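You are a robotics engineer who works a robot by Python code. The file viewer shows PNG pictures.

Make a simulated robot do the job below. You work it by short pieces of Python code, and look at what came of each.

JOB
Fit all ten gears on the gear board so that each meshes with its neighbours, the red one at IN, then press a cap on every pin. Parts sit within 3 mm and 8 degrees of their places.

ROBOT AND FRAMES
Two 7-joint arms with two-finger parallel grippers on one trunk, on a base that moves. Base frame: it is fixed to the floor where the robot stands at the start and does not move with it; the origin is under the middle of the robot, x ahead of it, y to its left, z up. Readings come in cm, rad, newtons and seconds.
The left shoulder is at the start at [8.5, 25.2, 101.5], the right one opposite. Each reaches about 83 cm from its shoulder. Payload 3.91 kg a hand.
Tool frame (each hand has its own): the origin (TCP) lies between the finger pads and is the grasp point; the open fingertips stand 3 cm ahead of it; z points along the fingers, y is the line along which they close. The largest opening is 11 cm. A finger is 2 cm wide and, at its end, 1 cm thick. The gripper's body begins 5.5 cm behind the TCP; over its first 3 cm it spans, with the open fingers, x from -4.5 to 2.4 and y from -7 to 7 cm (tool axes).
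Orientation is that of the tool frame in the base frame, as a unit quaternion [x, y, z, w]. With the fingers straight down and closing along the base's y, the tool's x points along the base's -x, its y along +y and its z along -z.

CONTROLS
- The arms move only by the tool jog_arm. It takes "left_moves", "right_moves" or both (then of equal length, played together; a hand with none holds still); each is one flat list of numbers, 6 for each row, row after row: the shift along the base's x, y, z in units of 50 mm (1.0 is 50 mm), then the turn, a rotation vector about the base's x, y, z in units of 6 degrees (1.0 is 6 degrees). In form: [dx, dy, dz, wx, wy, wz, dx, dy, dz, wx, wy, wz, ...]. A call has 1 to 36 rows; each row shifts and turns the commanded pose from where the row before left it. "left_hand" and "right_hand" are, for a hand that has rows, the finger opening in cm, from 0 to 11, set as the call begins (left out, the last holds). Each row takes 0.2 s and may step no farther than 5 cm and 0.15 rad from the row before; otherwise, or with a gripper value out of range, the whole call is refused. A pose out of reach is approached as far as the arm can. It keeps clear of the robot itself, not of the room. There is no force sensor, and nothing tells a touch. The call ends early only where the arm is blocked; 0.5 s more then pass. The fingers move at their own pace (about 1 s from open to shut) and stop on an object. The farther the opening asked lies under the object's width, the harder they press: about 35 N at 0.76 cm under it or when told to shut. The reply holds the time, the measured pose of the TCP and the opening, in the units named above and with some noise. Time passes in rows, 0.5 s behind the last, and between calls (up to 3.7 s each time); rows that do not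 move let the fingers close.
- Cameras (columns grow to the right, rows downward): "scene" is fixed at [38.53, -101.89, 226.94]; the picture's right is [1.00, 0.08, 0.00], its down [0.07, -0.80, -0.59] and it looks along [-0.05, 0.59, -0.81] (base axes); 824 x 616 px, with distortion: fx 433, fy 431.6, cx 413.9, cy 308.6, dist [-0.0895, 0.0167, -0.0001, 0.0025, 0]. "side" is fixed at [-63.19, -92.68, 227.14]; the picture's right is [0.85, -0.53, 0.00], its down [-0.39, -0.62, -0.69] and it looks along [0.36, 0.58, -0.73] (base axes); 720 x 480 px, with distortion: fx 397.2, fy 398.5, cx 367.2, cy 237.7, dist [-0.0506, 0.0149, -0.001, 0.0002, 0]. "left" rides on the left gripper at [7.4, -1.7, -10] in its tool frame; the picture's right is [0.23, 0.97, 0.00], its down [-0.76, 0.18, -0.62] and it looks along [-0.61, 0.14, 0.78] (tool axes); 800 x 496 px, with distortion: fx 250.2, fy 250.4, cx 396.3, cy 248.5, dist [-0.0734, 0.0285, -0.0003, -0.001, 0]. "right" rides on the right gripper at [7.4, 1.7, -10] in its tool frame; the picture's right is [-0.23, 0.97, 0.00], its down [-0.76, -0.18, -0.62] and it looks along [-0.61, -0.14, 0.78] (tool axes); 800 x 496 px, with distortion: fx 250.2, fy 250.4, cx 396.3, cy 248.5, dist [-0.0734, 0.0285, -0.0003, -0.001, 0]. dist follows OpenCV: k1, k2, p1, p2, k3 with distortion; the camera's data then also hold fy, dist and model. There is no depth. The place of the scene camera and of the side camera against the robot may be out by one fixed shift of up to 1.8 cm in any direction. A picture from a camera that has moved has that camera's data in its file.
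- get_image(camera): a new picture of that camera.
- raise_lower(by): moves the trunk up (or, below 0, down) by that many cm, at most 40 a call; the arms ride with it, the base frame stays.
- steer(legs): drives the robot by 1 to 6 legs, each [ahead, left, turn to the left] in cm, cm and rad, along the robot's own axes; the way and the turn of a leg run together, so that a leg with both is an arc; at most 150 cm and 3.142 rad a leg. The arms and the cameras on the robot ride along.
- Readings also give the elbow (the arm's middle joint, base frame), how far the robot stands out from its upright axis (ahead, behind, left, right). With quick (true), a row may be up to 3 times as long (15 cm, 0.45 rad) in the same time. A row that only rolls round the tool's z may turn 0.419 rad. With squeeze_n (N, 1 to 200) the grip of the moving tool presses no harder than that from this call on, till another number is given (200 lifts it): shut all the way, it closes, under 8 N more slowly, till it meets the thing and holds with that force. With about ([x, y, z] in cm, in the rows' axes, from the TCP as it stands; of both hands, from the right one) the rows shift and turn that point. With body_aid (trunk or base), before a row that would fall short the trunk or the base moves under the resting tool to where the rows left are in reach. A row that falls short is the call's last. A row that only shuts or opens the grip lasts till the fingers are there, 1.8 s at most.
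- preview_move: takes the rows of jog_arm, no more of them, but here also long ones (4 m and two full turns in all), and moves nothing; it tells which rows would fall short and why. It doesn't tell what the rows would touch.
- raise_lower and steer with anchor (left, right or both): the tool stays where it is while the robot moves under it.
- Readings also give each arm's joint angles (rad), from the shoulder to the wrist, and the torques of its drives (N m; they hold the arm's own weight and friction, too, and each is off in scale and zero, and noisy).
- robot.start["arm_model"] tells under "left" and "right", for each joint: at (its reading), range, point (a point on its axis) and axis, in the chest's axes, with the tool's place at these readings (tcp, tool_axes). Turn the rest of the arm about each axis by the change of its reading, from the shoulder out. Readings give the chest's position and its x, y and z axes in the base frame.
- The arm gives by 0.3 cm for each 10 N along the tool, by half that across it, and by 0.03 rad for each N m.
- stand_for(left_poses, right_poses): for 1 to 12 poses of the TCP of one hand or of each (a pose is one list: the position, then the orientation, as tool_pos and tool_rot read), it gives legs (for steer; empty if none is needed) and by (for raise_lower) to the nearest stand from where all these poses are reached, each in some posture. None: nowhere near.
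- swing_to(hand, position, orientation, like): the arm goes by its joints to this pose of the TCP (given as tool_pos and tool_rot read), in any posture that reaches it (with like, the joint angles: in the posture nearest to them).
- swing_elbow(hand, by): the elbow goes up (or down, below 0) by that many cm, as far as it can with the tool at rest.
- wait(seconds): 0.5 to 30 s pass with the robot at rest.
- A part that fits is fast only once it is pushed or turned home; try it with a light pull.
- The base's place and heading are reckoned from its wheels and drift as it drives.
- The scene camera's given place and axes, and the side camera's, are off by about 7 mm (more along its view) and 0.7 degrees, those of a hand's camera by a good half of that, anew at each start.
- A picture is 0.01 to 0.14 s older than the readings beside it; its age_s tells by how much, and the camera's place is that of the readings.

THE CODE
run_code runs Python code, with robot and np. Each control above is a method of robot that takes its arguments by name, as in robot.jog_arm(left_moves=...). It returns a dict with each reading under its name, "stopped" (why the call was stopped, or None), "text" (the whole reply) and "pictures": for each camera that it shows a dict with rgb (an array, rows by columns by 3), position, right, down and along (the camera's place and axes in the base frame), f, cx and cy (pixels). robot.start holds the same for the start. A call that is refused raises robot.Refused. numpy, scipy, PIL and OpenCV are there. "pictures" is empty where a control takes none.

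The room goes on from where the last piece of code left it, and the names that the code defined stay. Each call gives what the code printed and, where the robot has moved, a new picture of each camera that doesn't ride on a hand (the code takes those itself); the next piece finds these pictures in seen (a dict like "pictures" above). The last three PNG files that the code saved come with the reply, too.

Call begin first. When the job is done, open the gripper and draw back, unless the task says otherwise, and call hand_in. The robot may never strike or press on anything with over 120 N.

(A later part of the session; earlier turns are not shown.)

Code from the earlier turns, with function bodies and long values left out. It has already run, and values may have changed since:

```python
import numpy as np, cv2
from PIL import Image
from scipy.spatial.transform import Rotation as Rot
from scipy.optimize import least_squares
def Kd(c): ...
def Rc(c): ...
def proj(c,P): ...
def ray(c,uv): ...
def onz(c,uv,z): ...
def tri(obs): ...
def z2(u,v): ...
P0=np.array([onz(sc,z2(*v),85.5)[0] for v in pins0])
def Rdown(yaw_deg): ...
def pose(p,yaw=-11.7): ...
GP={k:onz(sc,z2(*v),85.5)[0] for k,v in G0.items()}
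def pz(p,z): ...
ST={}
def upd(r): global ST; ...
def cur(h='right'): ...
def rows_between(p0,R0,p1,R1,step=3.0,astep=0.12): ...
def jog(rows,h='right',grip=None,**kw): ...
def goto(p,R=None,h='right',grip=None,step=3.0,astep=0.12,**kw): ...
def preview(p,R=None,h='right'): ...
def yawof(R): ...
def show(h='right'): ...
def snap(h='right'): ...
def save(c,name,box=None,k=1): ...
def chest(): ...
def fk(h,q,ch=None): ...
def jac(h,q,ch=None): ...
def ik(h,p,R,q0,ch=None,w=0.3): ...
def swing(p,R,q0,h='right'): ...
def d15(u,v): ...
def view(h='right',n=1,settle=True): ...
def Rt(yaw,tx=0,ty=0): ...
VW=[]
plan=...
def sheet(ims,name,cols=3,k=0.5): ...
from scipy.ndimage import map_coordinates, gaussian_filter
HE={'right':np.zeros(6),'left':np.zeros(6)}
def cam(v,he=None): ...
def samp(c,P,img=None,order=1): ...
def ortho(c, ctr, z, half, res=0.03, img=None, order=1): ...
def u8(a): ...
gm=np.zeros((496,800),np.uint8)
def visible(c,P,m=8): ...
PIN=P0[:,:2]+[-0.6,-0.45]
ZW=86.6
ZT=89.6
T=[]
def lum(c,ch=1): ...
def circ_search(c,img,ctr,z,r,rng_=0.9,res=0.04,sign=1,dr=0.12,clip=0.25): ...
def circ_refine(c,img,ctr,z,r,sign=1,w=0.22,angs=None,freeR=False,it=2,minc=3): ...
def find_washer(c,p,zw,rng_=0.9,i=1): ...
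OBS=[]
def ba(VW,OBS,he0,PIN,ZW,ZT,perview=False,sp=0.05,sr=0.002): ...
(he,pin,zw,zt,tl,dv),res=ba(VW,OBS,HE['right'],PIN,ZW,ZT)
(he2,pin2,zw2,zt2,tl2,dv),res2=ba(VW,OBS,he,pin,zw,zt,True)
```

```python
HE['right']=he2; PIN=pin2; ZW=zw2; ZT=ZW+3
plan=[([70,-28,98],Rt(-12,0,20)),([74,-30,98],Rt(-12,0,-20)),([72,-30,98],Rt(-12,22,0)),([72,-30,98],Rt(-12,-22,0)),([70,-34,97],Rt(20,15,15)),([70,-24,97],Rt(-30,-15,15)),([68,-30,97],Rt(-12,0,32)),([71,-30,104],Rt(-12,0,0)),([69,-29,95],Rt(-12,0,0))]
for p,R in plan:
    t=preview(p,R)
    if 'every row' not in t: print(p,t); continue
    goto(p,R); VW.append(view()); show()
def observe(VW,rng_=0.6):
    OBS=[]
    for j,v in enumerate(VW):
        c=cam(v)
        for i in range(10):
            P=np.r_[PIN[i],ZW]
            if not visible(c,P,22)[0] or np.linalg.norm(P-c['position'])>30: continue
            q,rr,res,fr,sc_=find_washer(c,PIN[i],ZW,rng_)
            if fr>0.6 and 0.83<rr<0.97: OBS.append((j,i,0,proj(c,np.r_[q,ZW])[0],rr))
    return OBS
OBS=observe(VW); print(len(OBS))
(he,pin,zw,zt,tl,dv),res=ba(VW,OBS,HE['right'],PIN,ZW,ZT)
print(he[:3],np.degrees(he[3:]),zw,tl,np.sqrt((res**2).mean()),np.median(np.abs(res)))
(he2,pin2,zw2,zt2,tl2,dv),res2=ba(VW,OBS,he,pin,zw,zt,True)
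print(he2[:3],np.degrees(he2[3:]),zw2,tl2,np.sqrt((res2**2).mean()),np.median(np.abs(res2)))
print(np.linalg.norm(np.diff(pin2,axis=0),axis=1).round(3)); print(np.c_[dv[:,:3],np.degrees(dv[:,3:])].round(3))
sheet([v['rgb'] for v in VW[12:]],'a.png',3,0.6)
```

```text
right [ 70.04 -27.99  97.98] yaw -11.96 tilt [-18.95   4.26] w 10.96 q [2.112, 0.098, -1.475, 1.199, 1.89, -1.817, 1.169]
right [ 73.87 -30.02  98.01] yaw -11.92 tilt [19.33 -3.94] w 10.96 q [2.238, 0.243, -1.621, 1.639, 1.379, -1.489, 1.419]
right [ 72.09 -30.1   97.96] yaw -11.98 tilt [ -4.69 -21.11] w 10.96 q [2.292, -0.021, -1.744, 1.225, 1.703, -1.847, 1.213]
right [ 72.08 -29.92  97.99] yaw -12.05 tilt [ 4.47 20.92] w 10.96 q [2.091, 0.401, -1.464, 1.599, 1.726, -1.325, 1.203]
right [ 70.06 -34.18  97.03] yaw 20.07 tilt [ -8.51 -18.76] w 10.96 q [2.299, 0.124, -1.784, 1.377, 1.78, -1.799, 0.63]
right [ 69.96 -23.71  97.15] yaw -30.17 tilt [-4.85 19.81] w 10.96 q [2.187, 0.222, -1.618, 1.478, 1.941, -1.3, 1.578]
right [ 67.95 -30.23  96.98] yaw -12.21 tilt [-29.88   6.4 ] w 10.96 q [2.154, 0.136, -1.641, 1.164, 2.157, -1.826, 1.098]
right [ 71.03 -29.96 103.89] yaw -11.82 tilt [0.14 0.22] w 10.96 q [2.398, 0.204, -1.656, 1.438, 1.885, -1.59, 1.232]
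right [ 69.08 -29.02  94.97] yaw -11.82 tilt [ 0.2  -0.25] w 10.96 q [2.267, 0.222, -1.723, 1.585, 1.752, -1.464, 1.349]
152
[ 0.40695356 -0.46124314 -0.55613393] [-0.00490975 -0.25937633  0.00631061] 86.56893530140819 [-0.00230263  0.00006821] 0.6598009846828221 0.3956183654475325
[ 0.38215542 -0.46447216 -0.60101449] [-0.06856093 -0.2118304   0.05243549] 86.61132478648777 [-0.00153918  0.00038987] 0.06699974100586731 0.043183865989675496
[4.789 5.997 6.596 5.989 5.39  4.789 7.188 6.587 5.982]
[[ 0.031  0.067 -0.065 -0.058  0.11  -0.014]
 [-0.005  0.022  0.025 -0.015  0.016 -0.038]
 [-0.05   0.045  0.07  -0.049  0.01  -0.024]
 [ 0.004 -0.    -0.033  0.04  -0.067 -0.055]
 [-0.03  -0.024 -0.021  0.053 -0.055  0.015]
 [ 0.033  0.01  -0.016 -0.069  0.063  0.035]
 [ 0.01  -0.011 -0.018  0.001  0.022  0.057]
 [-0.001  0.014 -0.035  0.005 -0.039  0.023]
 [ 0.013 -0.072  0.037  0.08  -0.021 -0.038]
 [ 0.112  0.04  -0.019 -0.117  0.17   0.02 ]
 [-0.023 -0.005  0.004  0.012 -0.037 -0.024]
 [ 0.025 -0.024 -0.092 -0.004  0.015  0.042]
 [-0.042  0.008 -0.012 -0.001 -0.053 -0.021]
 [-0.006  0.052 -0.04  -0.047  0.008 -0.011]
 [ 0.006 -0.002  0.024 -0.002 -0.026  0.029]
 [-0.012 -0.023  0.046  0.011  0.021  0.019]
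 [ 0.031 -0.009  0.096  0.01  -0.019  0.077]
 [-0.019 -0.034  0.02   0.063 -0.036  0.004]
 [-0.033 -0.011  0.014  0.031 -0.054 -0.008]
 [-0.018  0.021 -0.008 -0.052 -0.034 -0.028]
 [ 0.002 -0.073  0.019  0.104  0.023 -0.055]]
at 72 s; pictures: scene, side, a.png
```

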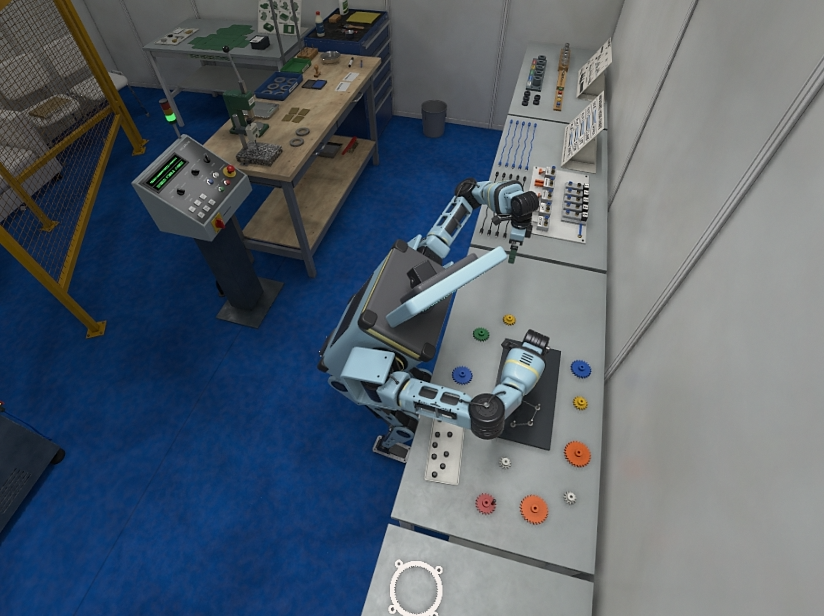

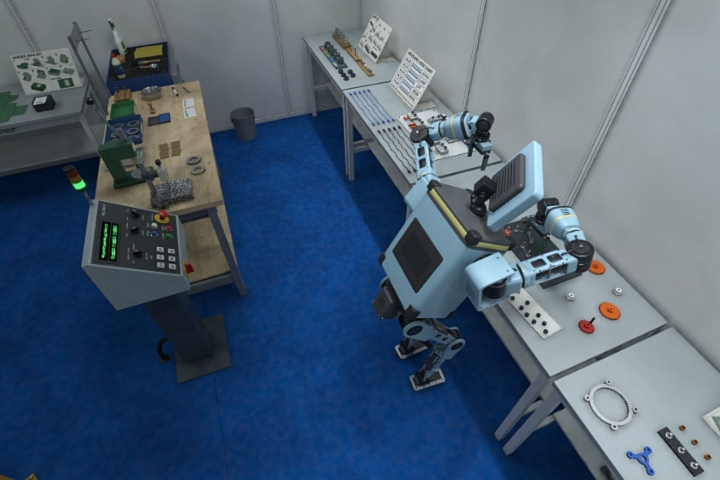

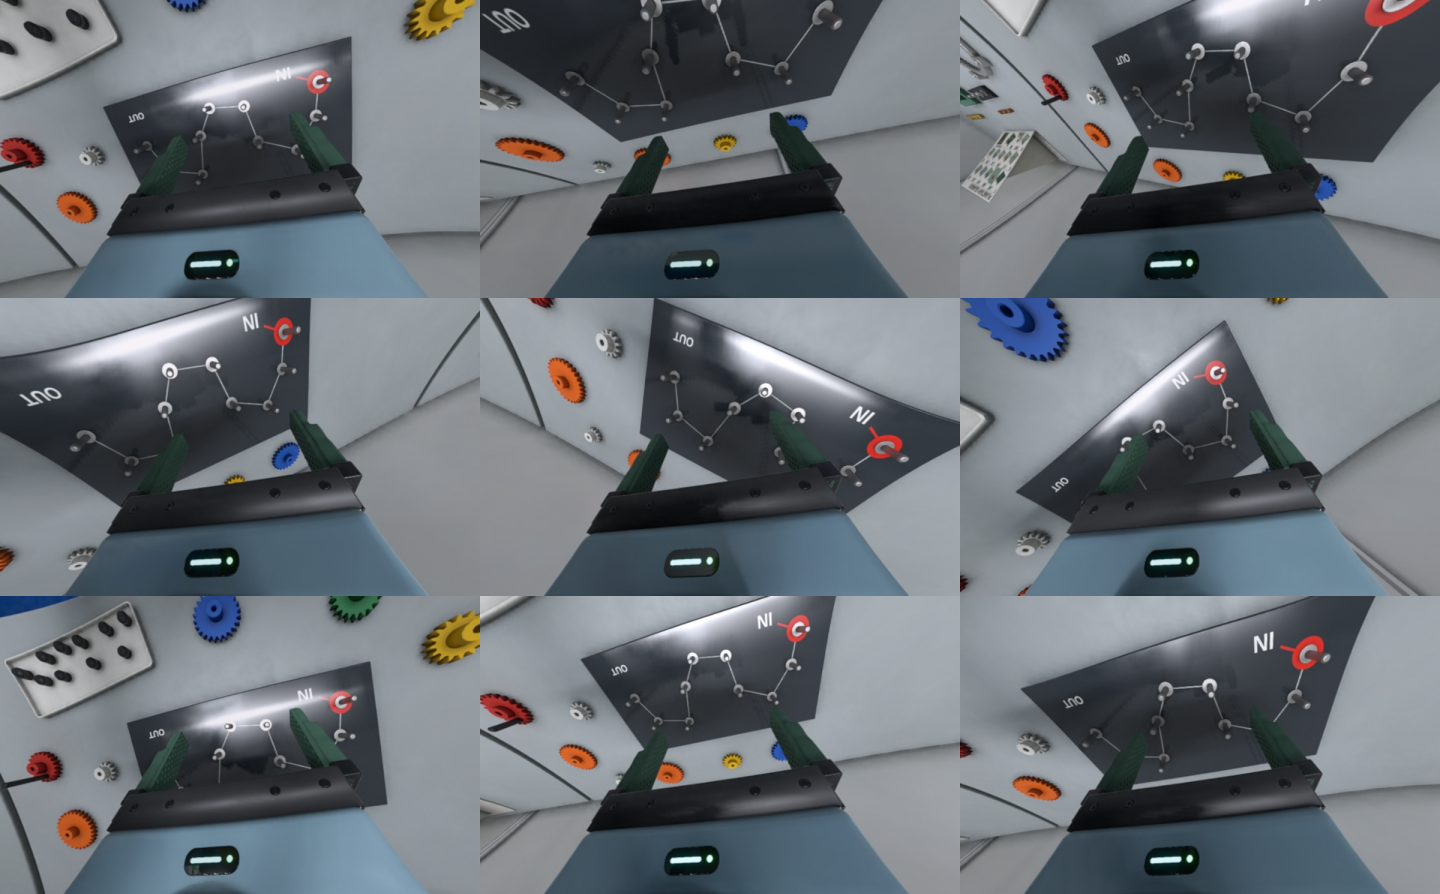

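```python
HE['right']=he2; PIN=pin2; ZW=zw2
CV=[cam(v,he2+d) for v,d in zip(VW,dv)]
hs=[]
for i in range(10):
    ob=[]
    for c in CV:
        P=np.r_[PIN[i],ZW+3]
        if not visible(c,P,15)[0] or np.linalg.norm(P-c['position'])>20: continue
        q,s_=circ_search(c,lum(c),PIN[i],ZW+3,0.27,0.4,0.02,dr=0.08)
        q,rr,res,fr=circ_refine(c,lum(c),q,ZW+3,0.27,w=0.12,freeR=True)
        if fr>0.75 and s_>0.6: ob.append((c,proj(c,np.r_[q,ZW+3])[0],rr))
    if len(ob)>2:
        P,e=tri([o[:2] for o in ob]); print(i,len(ob),(P-np.r_[PIN[i],ZW]).round(3),np.abs(e).max(),np.mean([o[2] for o in ob]).round(3))
GV={}
goto([66,-50,99],Rdown(-12)); 
goto([67,-58,95],Rdown(-12)); GV['a']=view(n=3)
goto([62,-70,98],Rdown(-12)); GV['b']=view(n=3); show()
save(GV['a'],'a.png',(100,0,600,300),2.4); save(GV['b'],'b.png',(100,0,600,300),2.4)
```

```text
0 3 [-0.031 -0.016  3.031] 0.2 0.275
1 5 [-0.033 -0.01   3.04 ] 0.4 0.285
3 6 [0.005 0.006 2.989] 0.3 0.298
4 9 [-0.009 -0.001  2.963] 0.5 0.258
5 11 [-0.012  0.001  2.946] 0.2 0.254
6 9 [-0.003 -0.004  2.974] 0.5 0.289
7 4 [ 0.026 -0.007  2.968] 0.1 0.315
8 3 [ 0.066 -0.054  2.843] 0.1 0.32
9 3 [ 0.028 -0.179  2.565] 0.2 0.285
right [ 62.2  -69.98  97.96] yaw -12.17 tilt [-0.13 -0.1 ] w 10.96 q [2.327, 1.155, -1.738, 1.67, 1.677, -1.628, 0.525]
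at 77 s; pictures: scene, side, a.png, b.png
```

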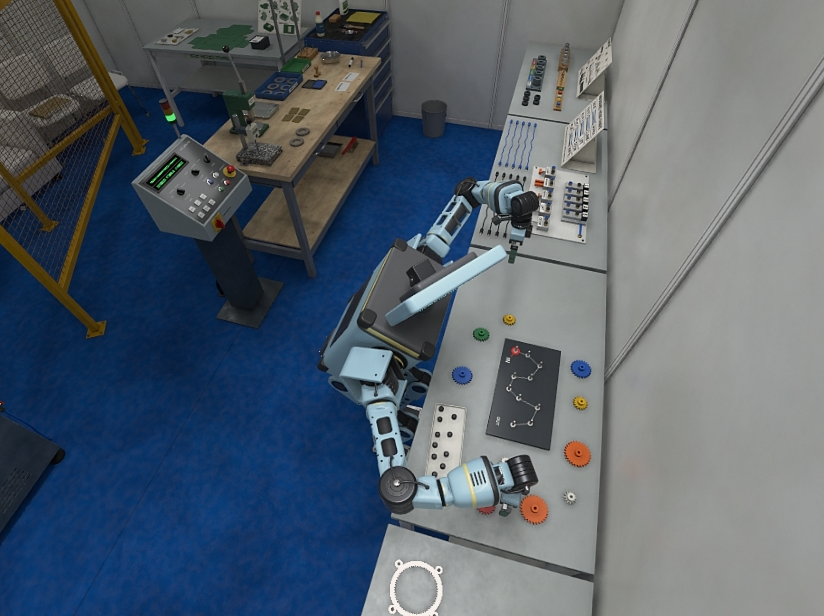

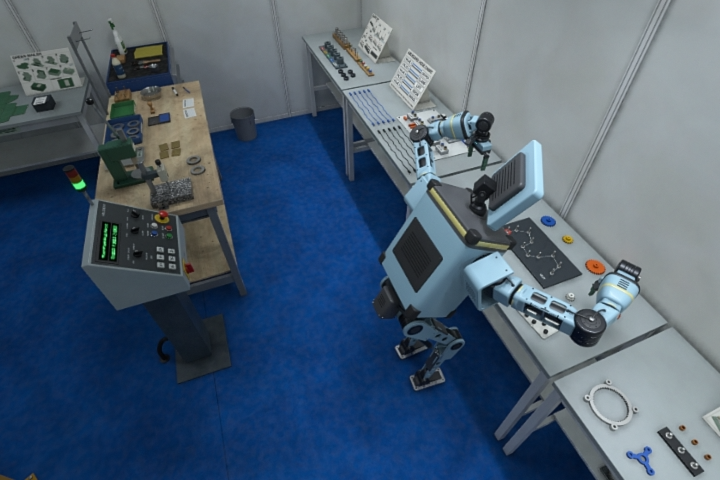

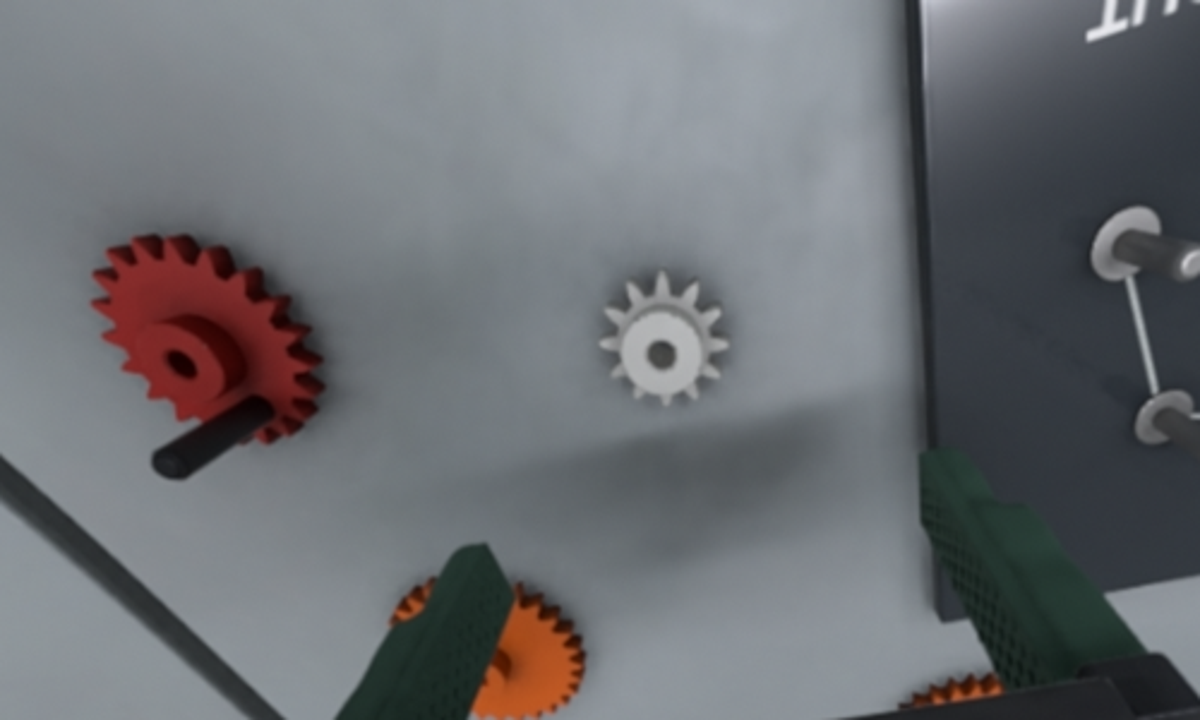

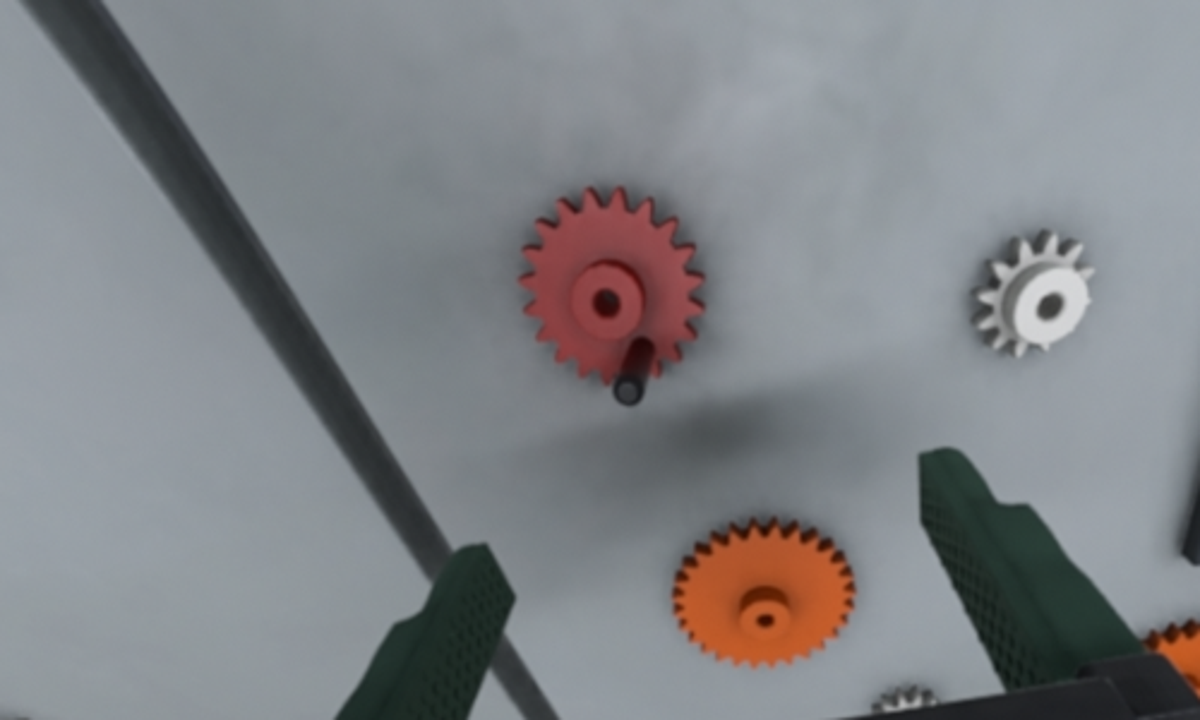

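```python
ZT=ZW+3.0
goto([56,-70,98],Rdown(-12)); GV['c']=view(n=3)
goto([62,-64,97],Rdown(30)); GV['d']=view(n=3)
goto([66,-66,96],Rdown(-40)); GV['e']=view(n=3)
goto([72,-70,95],Rdown(-12)); GV['f']=view(n=3); show()
def find_bore(c,p,z,rng_=1.0,r=0.42):
    img=c['rgb'].max(2).astype(np.float32)
    q,s_=circ_search(c,img,p,z,r,rng_,0.04,sign=-1,dr=0.14,clip=0.5)
    q,rr,res,fr=circ_refine(c,img,q,z,r,sign=-1,w=0.2,freeR=True)
    return q,rr,fr,s_
for k in ['red','wh1','or2']:
    ob=[]
    for n,v in GV.items():
        c=cam(v); P=np.r_[GP[k][:2],87]
        if not visible(c,P,15)[0] or np.linalg.norm(P-c['position'])>27: continue
        q,rr,fr,s_=find_bore(c,GP[k][:2],87,1.3)
        print(k,n,q.round(2),round(rr,3),round(fr,2),round(s_,2))
        if fr>0.6 and s_>0.5: ob.append((c,proj(c,np.r_[q,87])[0]))
    if len(ob)>1: print(k,tri(ob))
sheet([GV[k]['rgb'][:320,100:700] for k in 'cdef'],'a.png',2,1.2)
```

```text
right [ 71.96 -69.97  95.01] yaw -11.93 tilt [ 0.2  -0.25] w 10.96 q [2.238, 0.86, -1.766, 1.244, 1.691, -1.536, 0.384]
red a [ 57.4  -71.31] 0.417 1.0 1.0
red b [ 57.41 -71.24] 0.449 1.0 1.0
red c [ 57.56 -71.26] 0.433 1.0 1.0
red d [ 57.32 -71.29] 0.452 1.0 1.0
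red e [ 57.33 -71.3 ] 0.431 1.0 1.0
red (array([ 57.38625354, -71.2069733 ,  87.16675501]), [array([-0.9, -0. ]), array([-0.1, -0. ]), array([-0.4, -1. ]), array([0.5, 1.6]), array([0.3, 0.3])])
wh1 a [ 63.73 -57.84] 0.428 1.0 1.0
wh1 b [ 63.71 -57.8 ] 0.427 1.0 1.0
wh1 d [ 63.64 -57.84] 0.408 1.0 1.0
wh1 e [ 63.69 -57.82] 0.444 1.0 1.0
wh1 (array([ 63.69439168, -57.82320568,  86.99809452]), [array([-0. , -0.5]), array([-0.3, -0.1]), array([-0. ,  0.5]), array([0. , 0.2])])
or2 e [ 72.4  -71.83] 0.386 1.0 1.0
or2 f [ 72.46 -71.84] 0.425 1.0 1.0
or2 (array([ 72.46562919, -71.87148721,  86.92867099]), [array([0.2, 0.1]), array([-0.2, -0.2])])
at 87 s; pictures: scene, side, a.png
```

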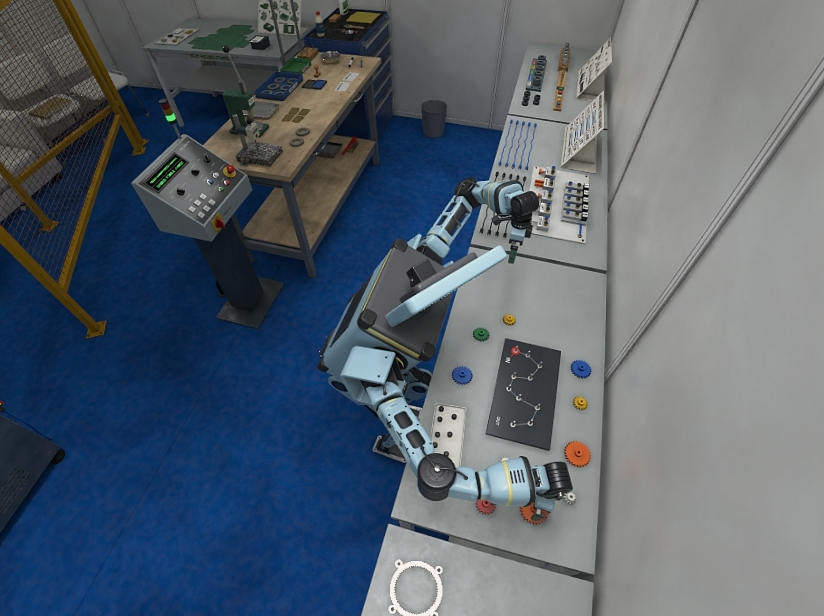

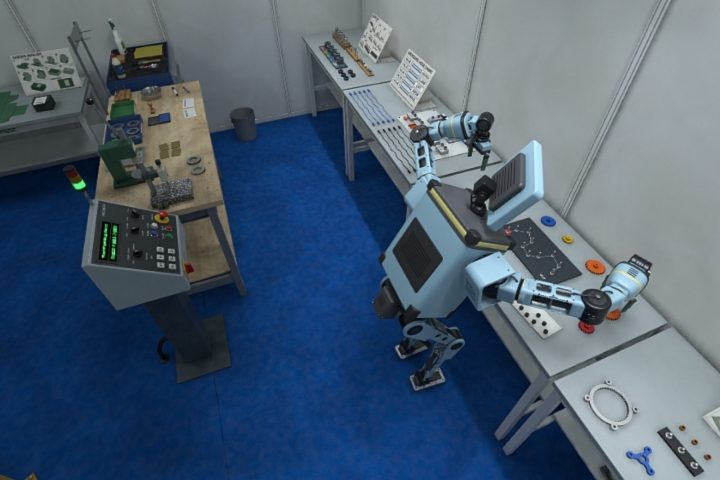

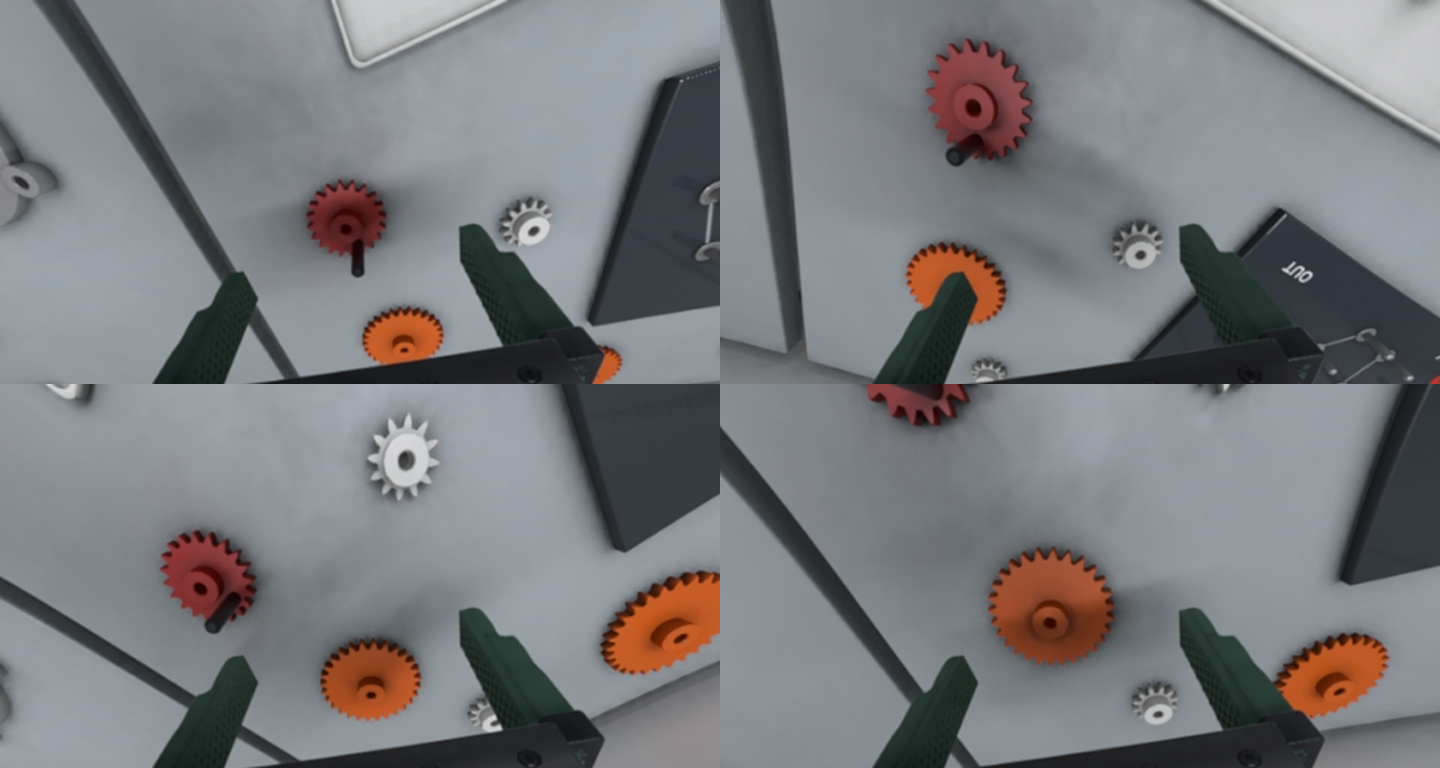

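```python
def annot(c,ctr,z,half,rs,res=0.025):
    O=u8(ortho(c,ctr,z,half,res,order=3)).copy(); n=O.shape[0]; m=(n-1)/2
    for r_ in rs: cv2.circle(O,(int(m*16),int(m*16)),int(r_/res*16),(0,255,255),1,cv2.LINE_AA,4)
    return O
T=[]
for n in 'ace':
    c=cam(GV[n]); q,_,_,_=find_bore(c,[57.4,-71.27],87.05,0.5)
    for z in [87.05,86.1,85.1]: T.append(annot(c,q,z,4,[0.43,1.2] if z>87 else [1.2,3.3],0.02))
sheet(T,'a.png',3,1)
T=[]
for n in 'bde':
    c=cam(GV[n]); q,_,_,_=find_bore(c,[63.7,-57.82],87.0,0.5)
    for z in [87.0,86.0,85.0]: T.append(annot(c,q,z,3,[0.43,1.2] if z>86.5 else [1.2,2.1],0.015))
sheet(T,'b.png',3,1)
```

```text
at 87 s; pictures: a.png, b.png
```

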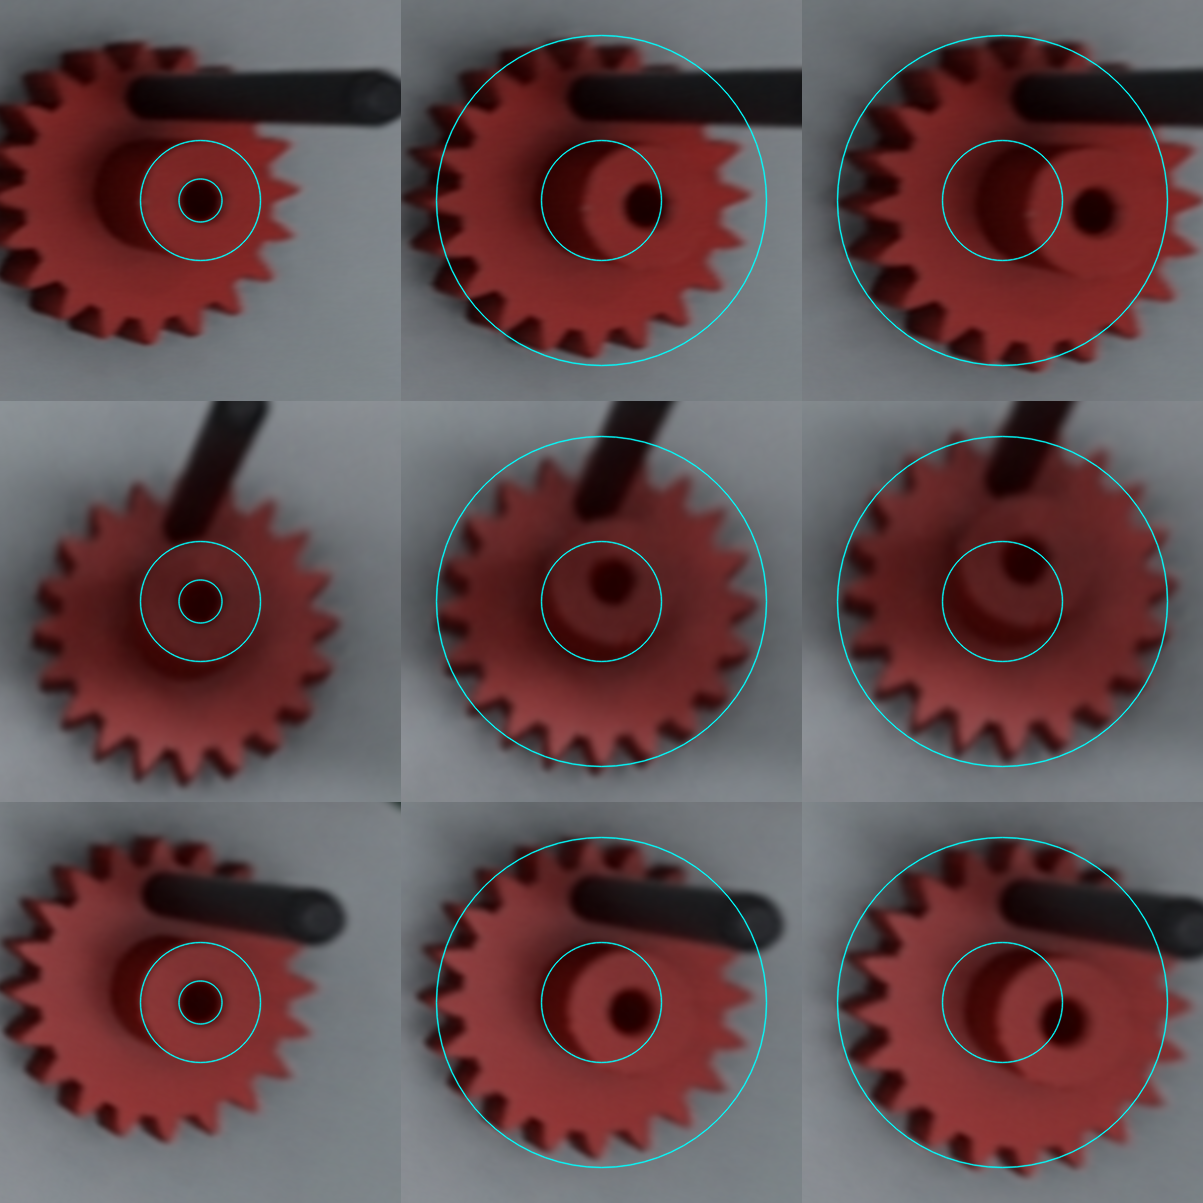

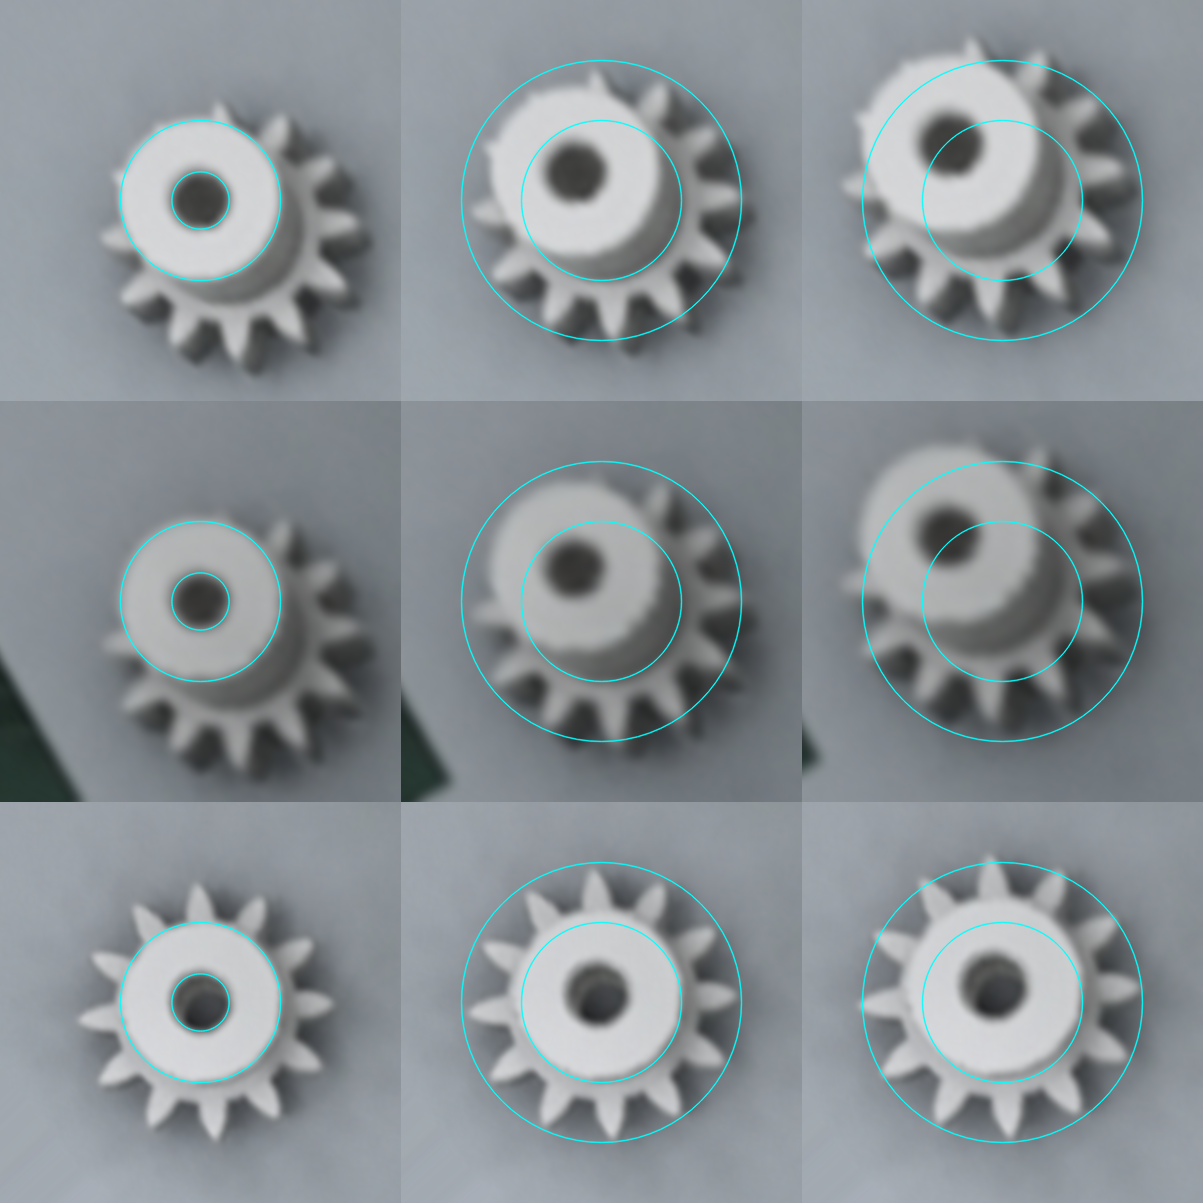

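```python
RN=Rot.from_matrix([Rot.from_quat(v['tq']).as_matrix().T@Rc(v).T for v in VW]).mean().as_matrix()  # nominal cam axes in tool frame (columns)
TN=np.mean([Rot.from_quat(v['tq']).as_matrix().T@(np.array(v['position'])-v['tp']) for v in VW],0); print(RN.T.round(4),TN.round(3))
def toolpose(v):
    R=Rc(v).T@RN.T; return np.array(v['position'])-R@TN, R
def toolcam(v,he=None):
    # camera expressed in a tool-fixed frame F: x=-tool x, y=tool y, z=-tool z (z up when the fingers point down)
    if he is None: he=HE['right']
    F=np.diag([-1.,1,-1]); c={k:v[k] for k in ['f','fy','cx','cy','dist','rgb']}
    c['position']=F@(TN+RN@he[:3]); c['right'],c['down'],c['along']=(F@RN@Rot.from_rotvec(he[3:6]).as_matrix()).T
    return c
print(toolcam(VW[0])['position'])
goto([66,-64,97],Rdown(-12),grip=3.4); v=view(n=3); show()
def drawpts(c,polys,box,k,name):
    im=cv2.resize(c['rgb'][box[1]:box[3],box[0]:box[2]],None,fx=k,fy=k,interpolation=cv2.INTER_CUBIC)
    for P in polys:
        uv=(proj(c,P)-box[:2]+0.5)*k-0.5
        cv2.polylines(im,[np.round(uv*16).astype(np.int32)],False,(255,255,0),1,cv2.LINE_AA,4)
    Image.fromarray(im).save(name)
def fing(w): return [np.array([[1,s_*w/2,0],[1,s_*w/2,-3],[-1,s_*w/2,-3],[-1,s_*w/2,0],[-1,s_*w/2,-3],[-1,s_*(w/2+1),-3],[-1,s_*(w/2+1),0]]) for s_ in (1,-1)]
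drawpts(toolcam(v),fing(v['w']),[290,160,490,320],6,'a.png')
drawpts(toolcam(GV['f']),fing(10.96),[240,160,580,320],4,'b.png')
```

```text
[[-0.2269  0.9739 -0.0002]
 [-0.7618 -0.1776 -0.623 ]
 [-0.6068 -0.1412  0.7822]] [  7.332   1.769 -10.077]
[-7.96415424  2.30866979 10.25743895]
right [ 66.03 -63.88  96.94] yaw -12.05 tilt [0.01 0.11] w 3.37 q [2.314, 0.997, -1.773, 1.653, 1.705, -1.562, 0.654]
at 88 s; pictures: scene, side, a.png, b.png
```

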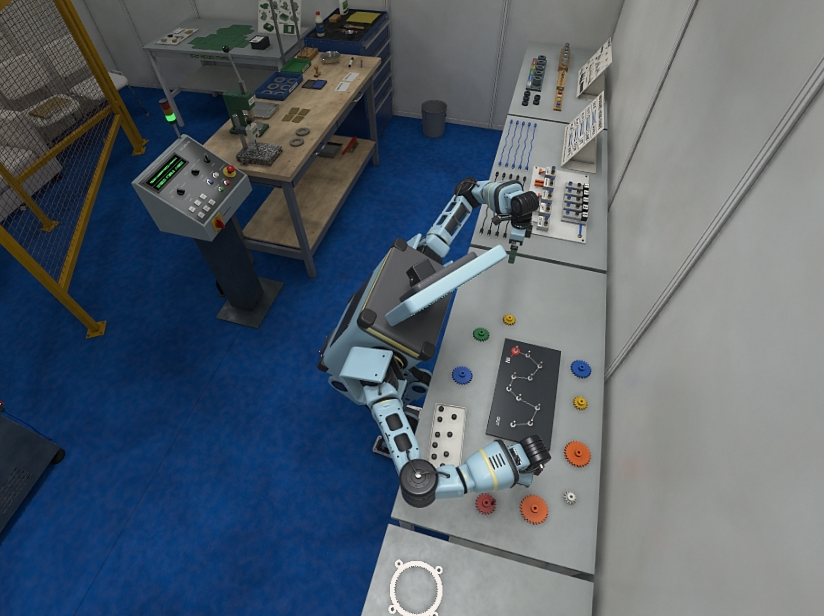

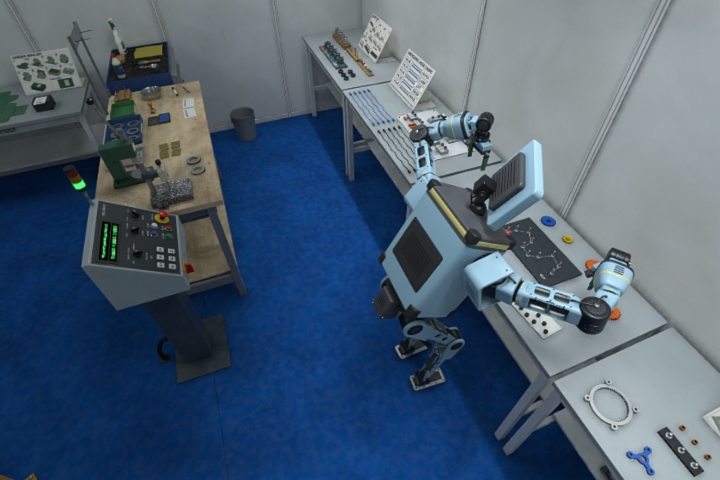

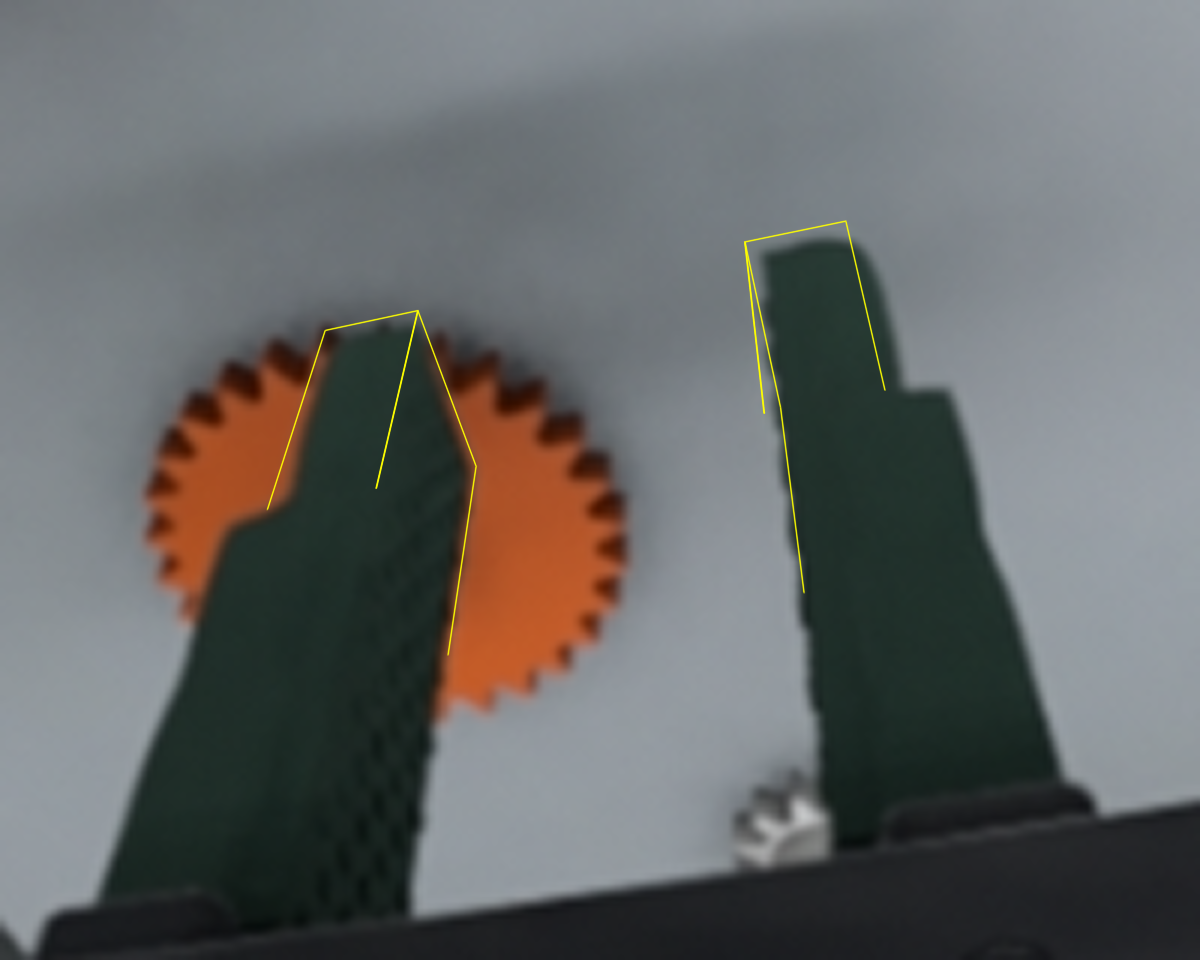

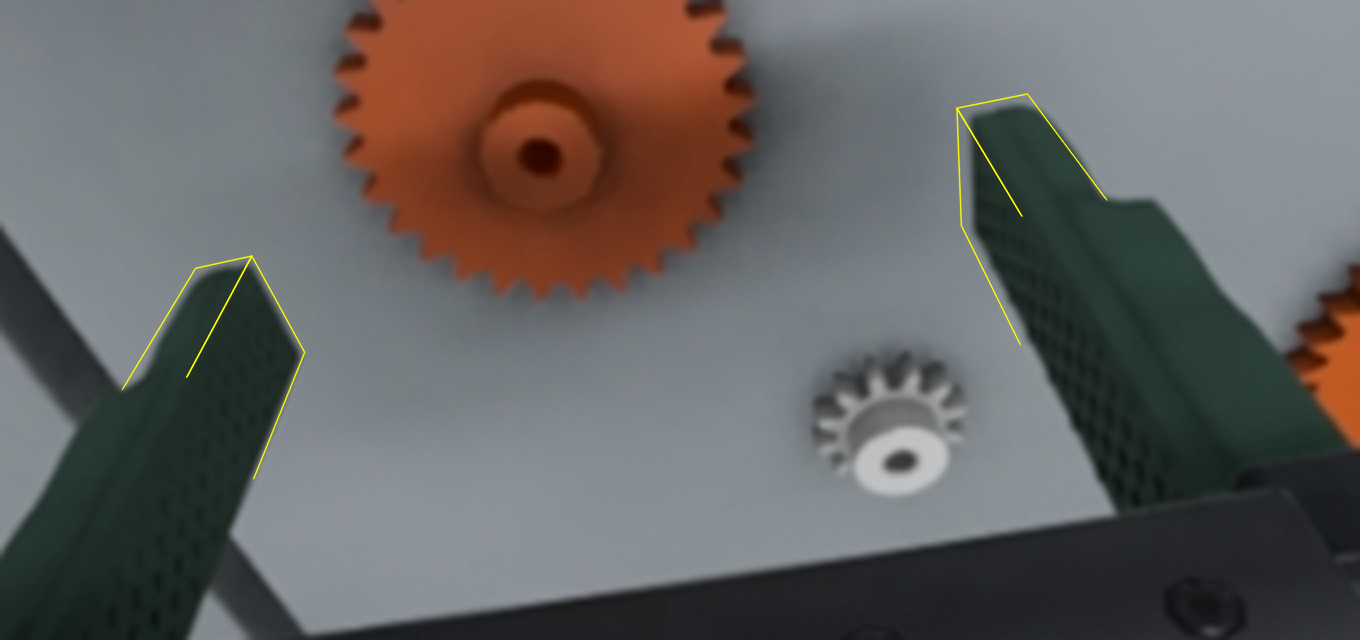

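```python
CMD={}
LOGE=[]
def sync(h='right'): CMD[h]=cur(h)
def mv(p=None,R=None,h='right',grip=None,step=3.0,astep=0.12,hold=0,**kw):
    if h not in CMD: sync(h)
    p0,R0=CMD[h]
    p=p0 if p is None else np.array(p,float); R=R0 if R is None else R
    r=jog(rows_between(p0,R0,p,R,step,astep)+[[0]*6]*hold,h,grip,**kw)
    pm,Rm=cur(h)
    if r['stopped'] or np.linalg.norm(pm-p)>1.0:
        print('off by',(pm-p).round(2),'-> resync'); sync(h)
    else:
        CMD[h]=(p,R); LOGE.append(np.r_[pm-p,np.degrees((Rm*R.inv()).as_rotvec())])
    return r
def rel(d,dyaw=0,h='right',**kw):
    p0,R0=CMD[h]; return mv(p0+np.array(d,float),Rot.from_euler('z',dyaw,degrees=True)*R0,h,**kw)
def err(h='right'):
    pm,Rm=cur(h); return np.r_[pm-CMD[h][0],np.degrees((Rm*CMD[h][1].inv()).as_rotvec())].round(3)
NT=dict(red=20,wh=12,orange=28,yel=16,blue=24,green=20)
def phase(c,ctr,z,N,a0=0,span=360,dbg=False):
    rp=0.15*N; A=np.radians(a0+np.arange(-span/2,span/2,360/N/24)); d=np.stack([np.cos(A),np.sin(A)],1)
    def ring(r): return samp(c,np.c_[np.array(ctr[:2])+r*d,np.full(len(A),z)])
    X=np.mean([ring(rp+t) for t in (-0.15,-0.08,0.0)],0)
    if N==12: S=X.mean(1)
    else:
        ref=gaussian_filter(ring(rp-0.6),(8,0),mode='nearest'); S=-np.linalg.norm(X-ref,axis=1)
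    S=S-gaussian_filter(S,16,mode='reflect'); sdv=np.sqrt(gaussian_filter(S**2,16,mode='reflect')); S=S/(sdv+0.3*sdv.mean())
    w=np.ones(len(A)) if span>=360 else np.minimum(1,np.minimum(np.arange(len(A))+1,np.arange(len(A))[::-1]+1)/12.)
    F=(w*S*np.exp(1j*N*A)).sum()/w.sum()
    return np.degrees(np.angle(F))/N, abs(F)*np.sqrt(2)/np.sqrt((w*S*S).sum()/w.sum())
for k,N,p0 in [('red',20,[57.4,-71.27]),('wh1',12,[63.7,-57.82]),('or2',28,[72.45,-71.84])]:
    for n,v in GV.items():
        c=cam(v); P=np.r_[p0,87]
        if not visible(c,P,35)[0] or np.linalg.norm(P-c['position'])>27: continue
        q,rr,fr,s_=find_bore(c,p0,87,0.5); a0=np.degrees(np.arctan2(*(c['position'][:2]-q)[::-1]))
        print(k,n,np.round(phase(c,q,86,N),2),np.round(phase(c,q,86,N,a0,120),2))
print('crank',tri([(cam(GV['b']),(361.4,162.6)),(cam(GV['a']),(170.5,193.9))]))
sync()
mv([60,-70,97],Rdown(3),grip=3.6); print(err())
mv([57.4,-71.27,94.5]); print(err()); v=view(); c=cam(v); print(find_bore(c,[57.4,-71.27],87,0.6))
save(v,'a.png',(250,120,550,320),4)
```

```text
red a [0.13 0.54] [1.39 0.81]
red b [1.59 0.81] [1.16 0.94]
red c [1.21 0.77] [1.35 0.95]
red d [1.31 0.81] [1.04 0.96]
red e [0.27 0.57] [1.3  0.91]
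wh1 a [3.82 0.95] [3.7  0.97]
wh1 b [4.1  0.81] [4.14 0.95]
wh1 d [4.34 0.75] [4.66 0.95]
wh1 e [3.76 0.95] [3.78 0.97]
or2 e [-3.76  0.76] [-3.67  0.89]
or2 f [-3.76  0.92] [-3.88  0.98]
crank (array([ 59.4754511 , -71.1517295 ,  90.28634594]), [array([0. , 0.2]), array([-0.1, -0.3])])
[-0.06  -0.06   0.04   0.238 -0.338  0.093]
[-0.06  -0.09   0.16   0.235 -0.223 -0.136]
(array([ 57.59628341, -71.26488283]), np.float64(0.43546575527430353), np.float64(0.9166666666666666), np.float32(0.99902374))
at 90 s; pictures: scene, side, a.png
```

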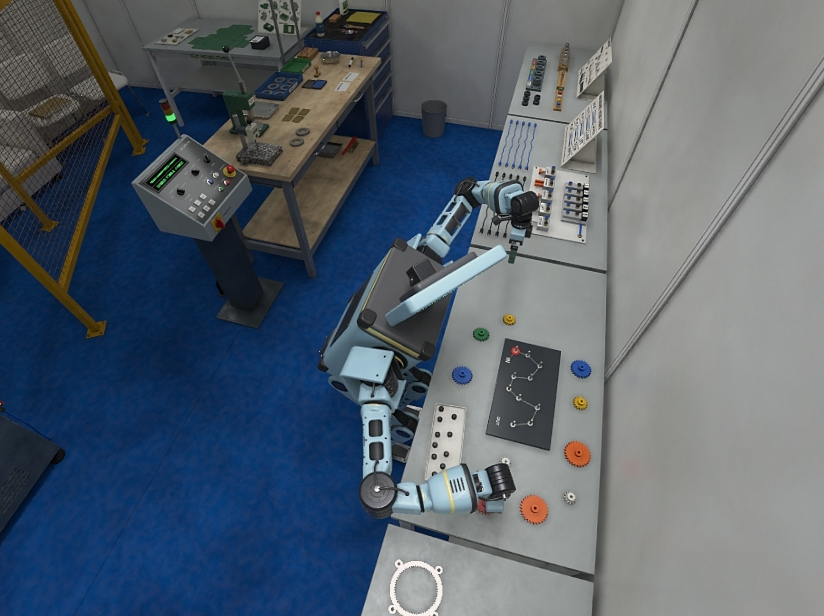

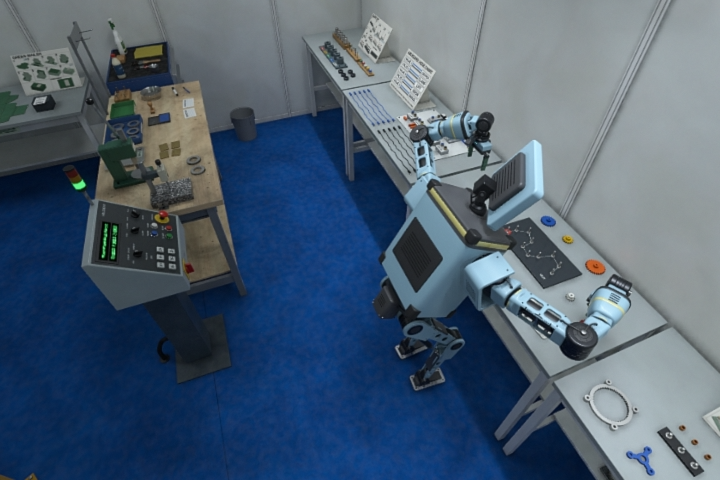

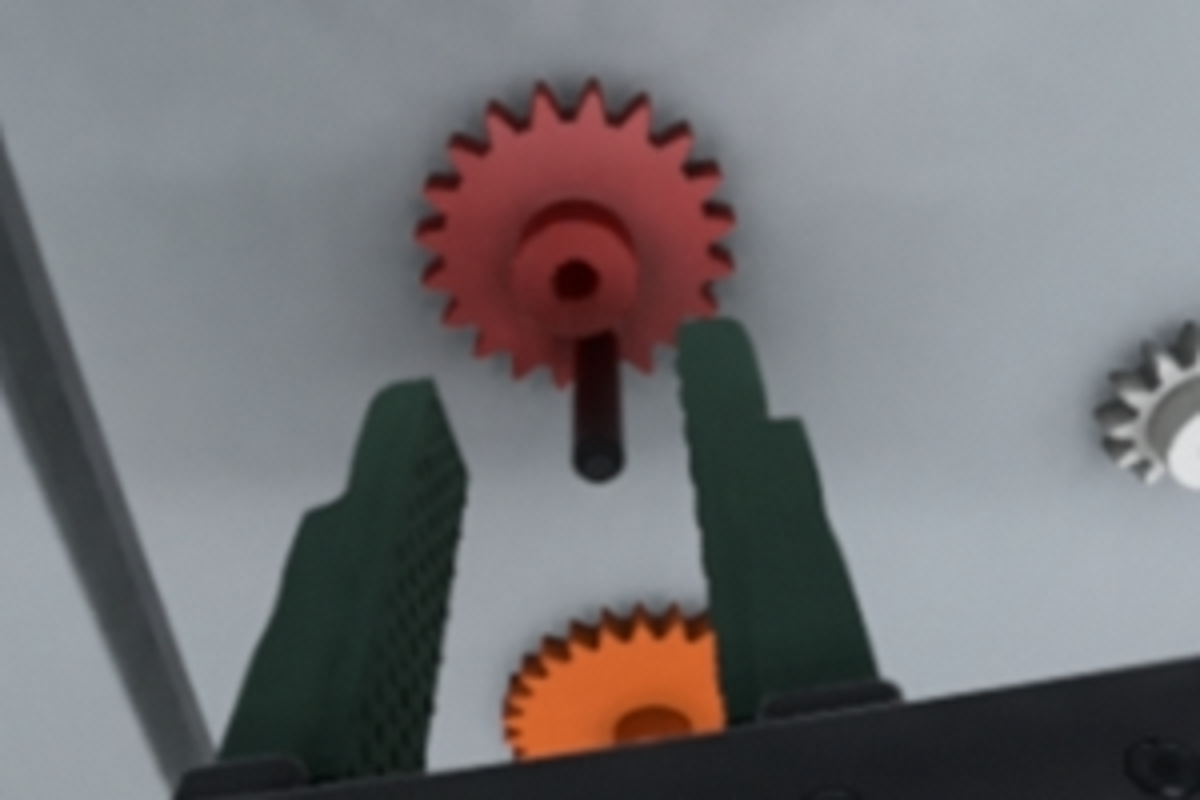

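```python
def fold(c,ctr,z,N,th,ks,res=0.005):
    rp=0.15*N; rr=np.arange(rp+0.5,rp-0.6,-res); ss=np.arange(-0.7,0.7,res); out=[]
    for k in ks:
        a=np.radians(th+k*360/N); e=np.array([np.cos(a),np.sin(a)]); t=np.array([-e[1],e[0]])
        P=np.array(ctr)[None,None]+rr[:,None,None]*e+ss[None,:,None]*t
        out.append(samp(c,np.concatenate([P,np.full(P.shape[:2]+(1,),z)],-1),order=3))
    O=u8(np.mean(out,0)*1.3).copy()
    for r_ in np.arange(-0.5,0.41,0.1): cv2.line(O,(0,int((0.5-r_)/res)),(10 if abs(r_)>0.01 else 30,int((0.5-r_)/res)),(255,255,0),1)
    for s_ in np.arange(-0.6,0.61,0.1): cv2.line(O,(int((s_+0.7)/res),0),(int((s_+0.7)/res),10 if abs(s_)>0.01 else 30),(255,255,0),1)
    return O[:220,:280]
T=[]
for n,N,p0,z in [('e',12,[63.7,-57.82],87),('a',12,[63.7,-57.82],87),('b',20,[57.4,-71.27],87.15),('f',28,[72.45,-71.84],87)]:
    c=cam(GV[n]); q,_,_,_=find_bore(c,p0,z,0.5); a0=np.degrees(np.arctan2(*(c['position'][:2]-q)[::-1]))
    th,_=phase(c,q,z-1,N,a0,120); k0=round((a0-th)/(360/N)); T.append(fold(c,q,z-1,N,th,range(k0-N//6,k0+N//6+1)))
sheet(T,'a.png',2,2)
```

```text
at 90 s; pictures: a.png
```

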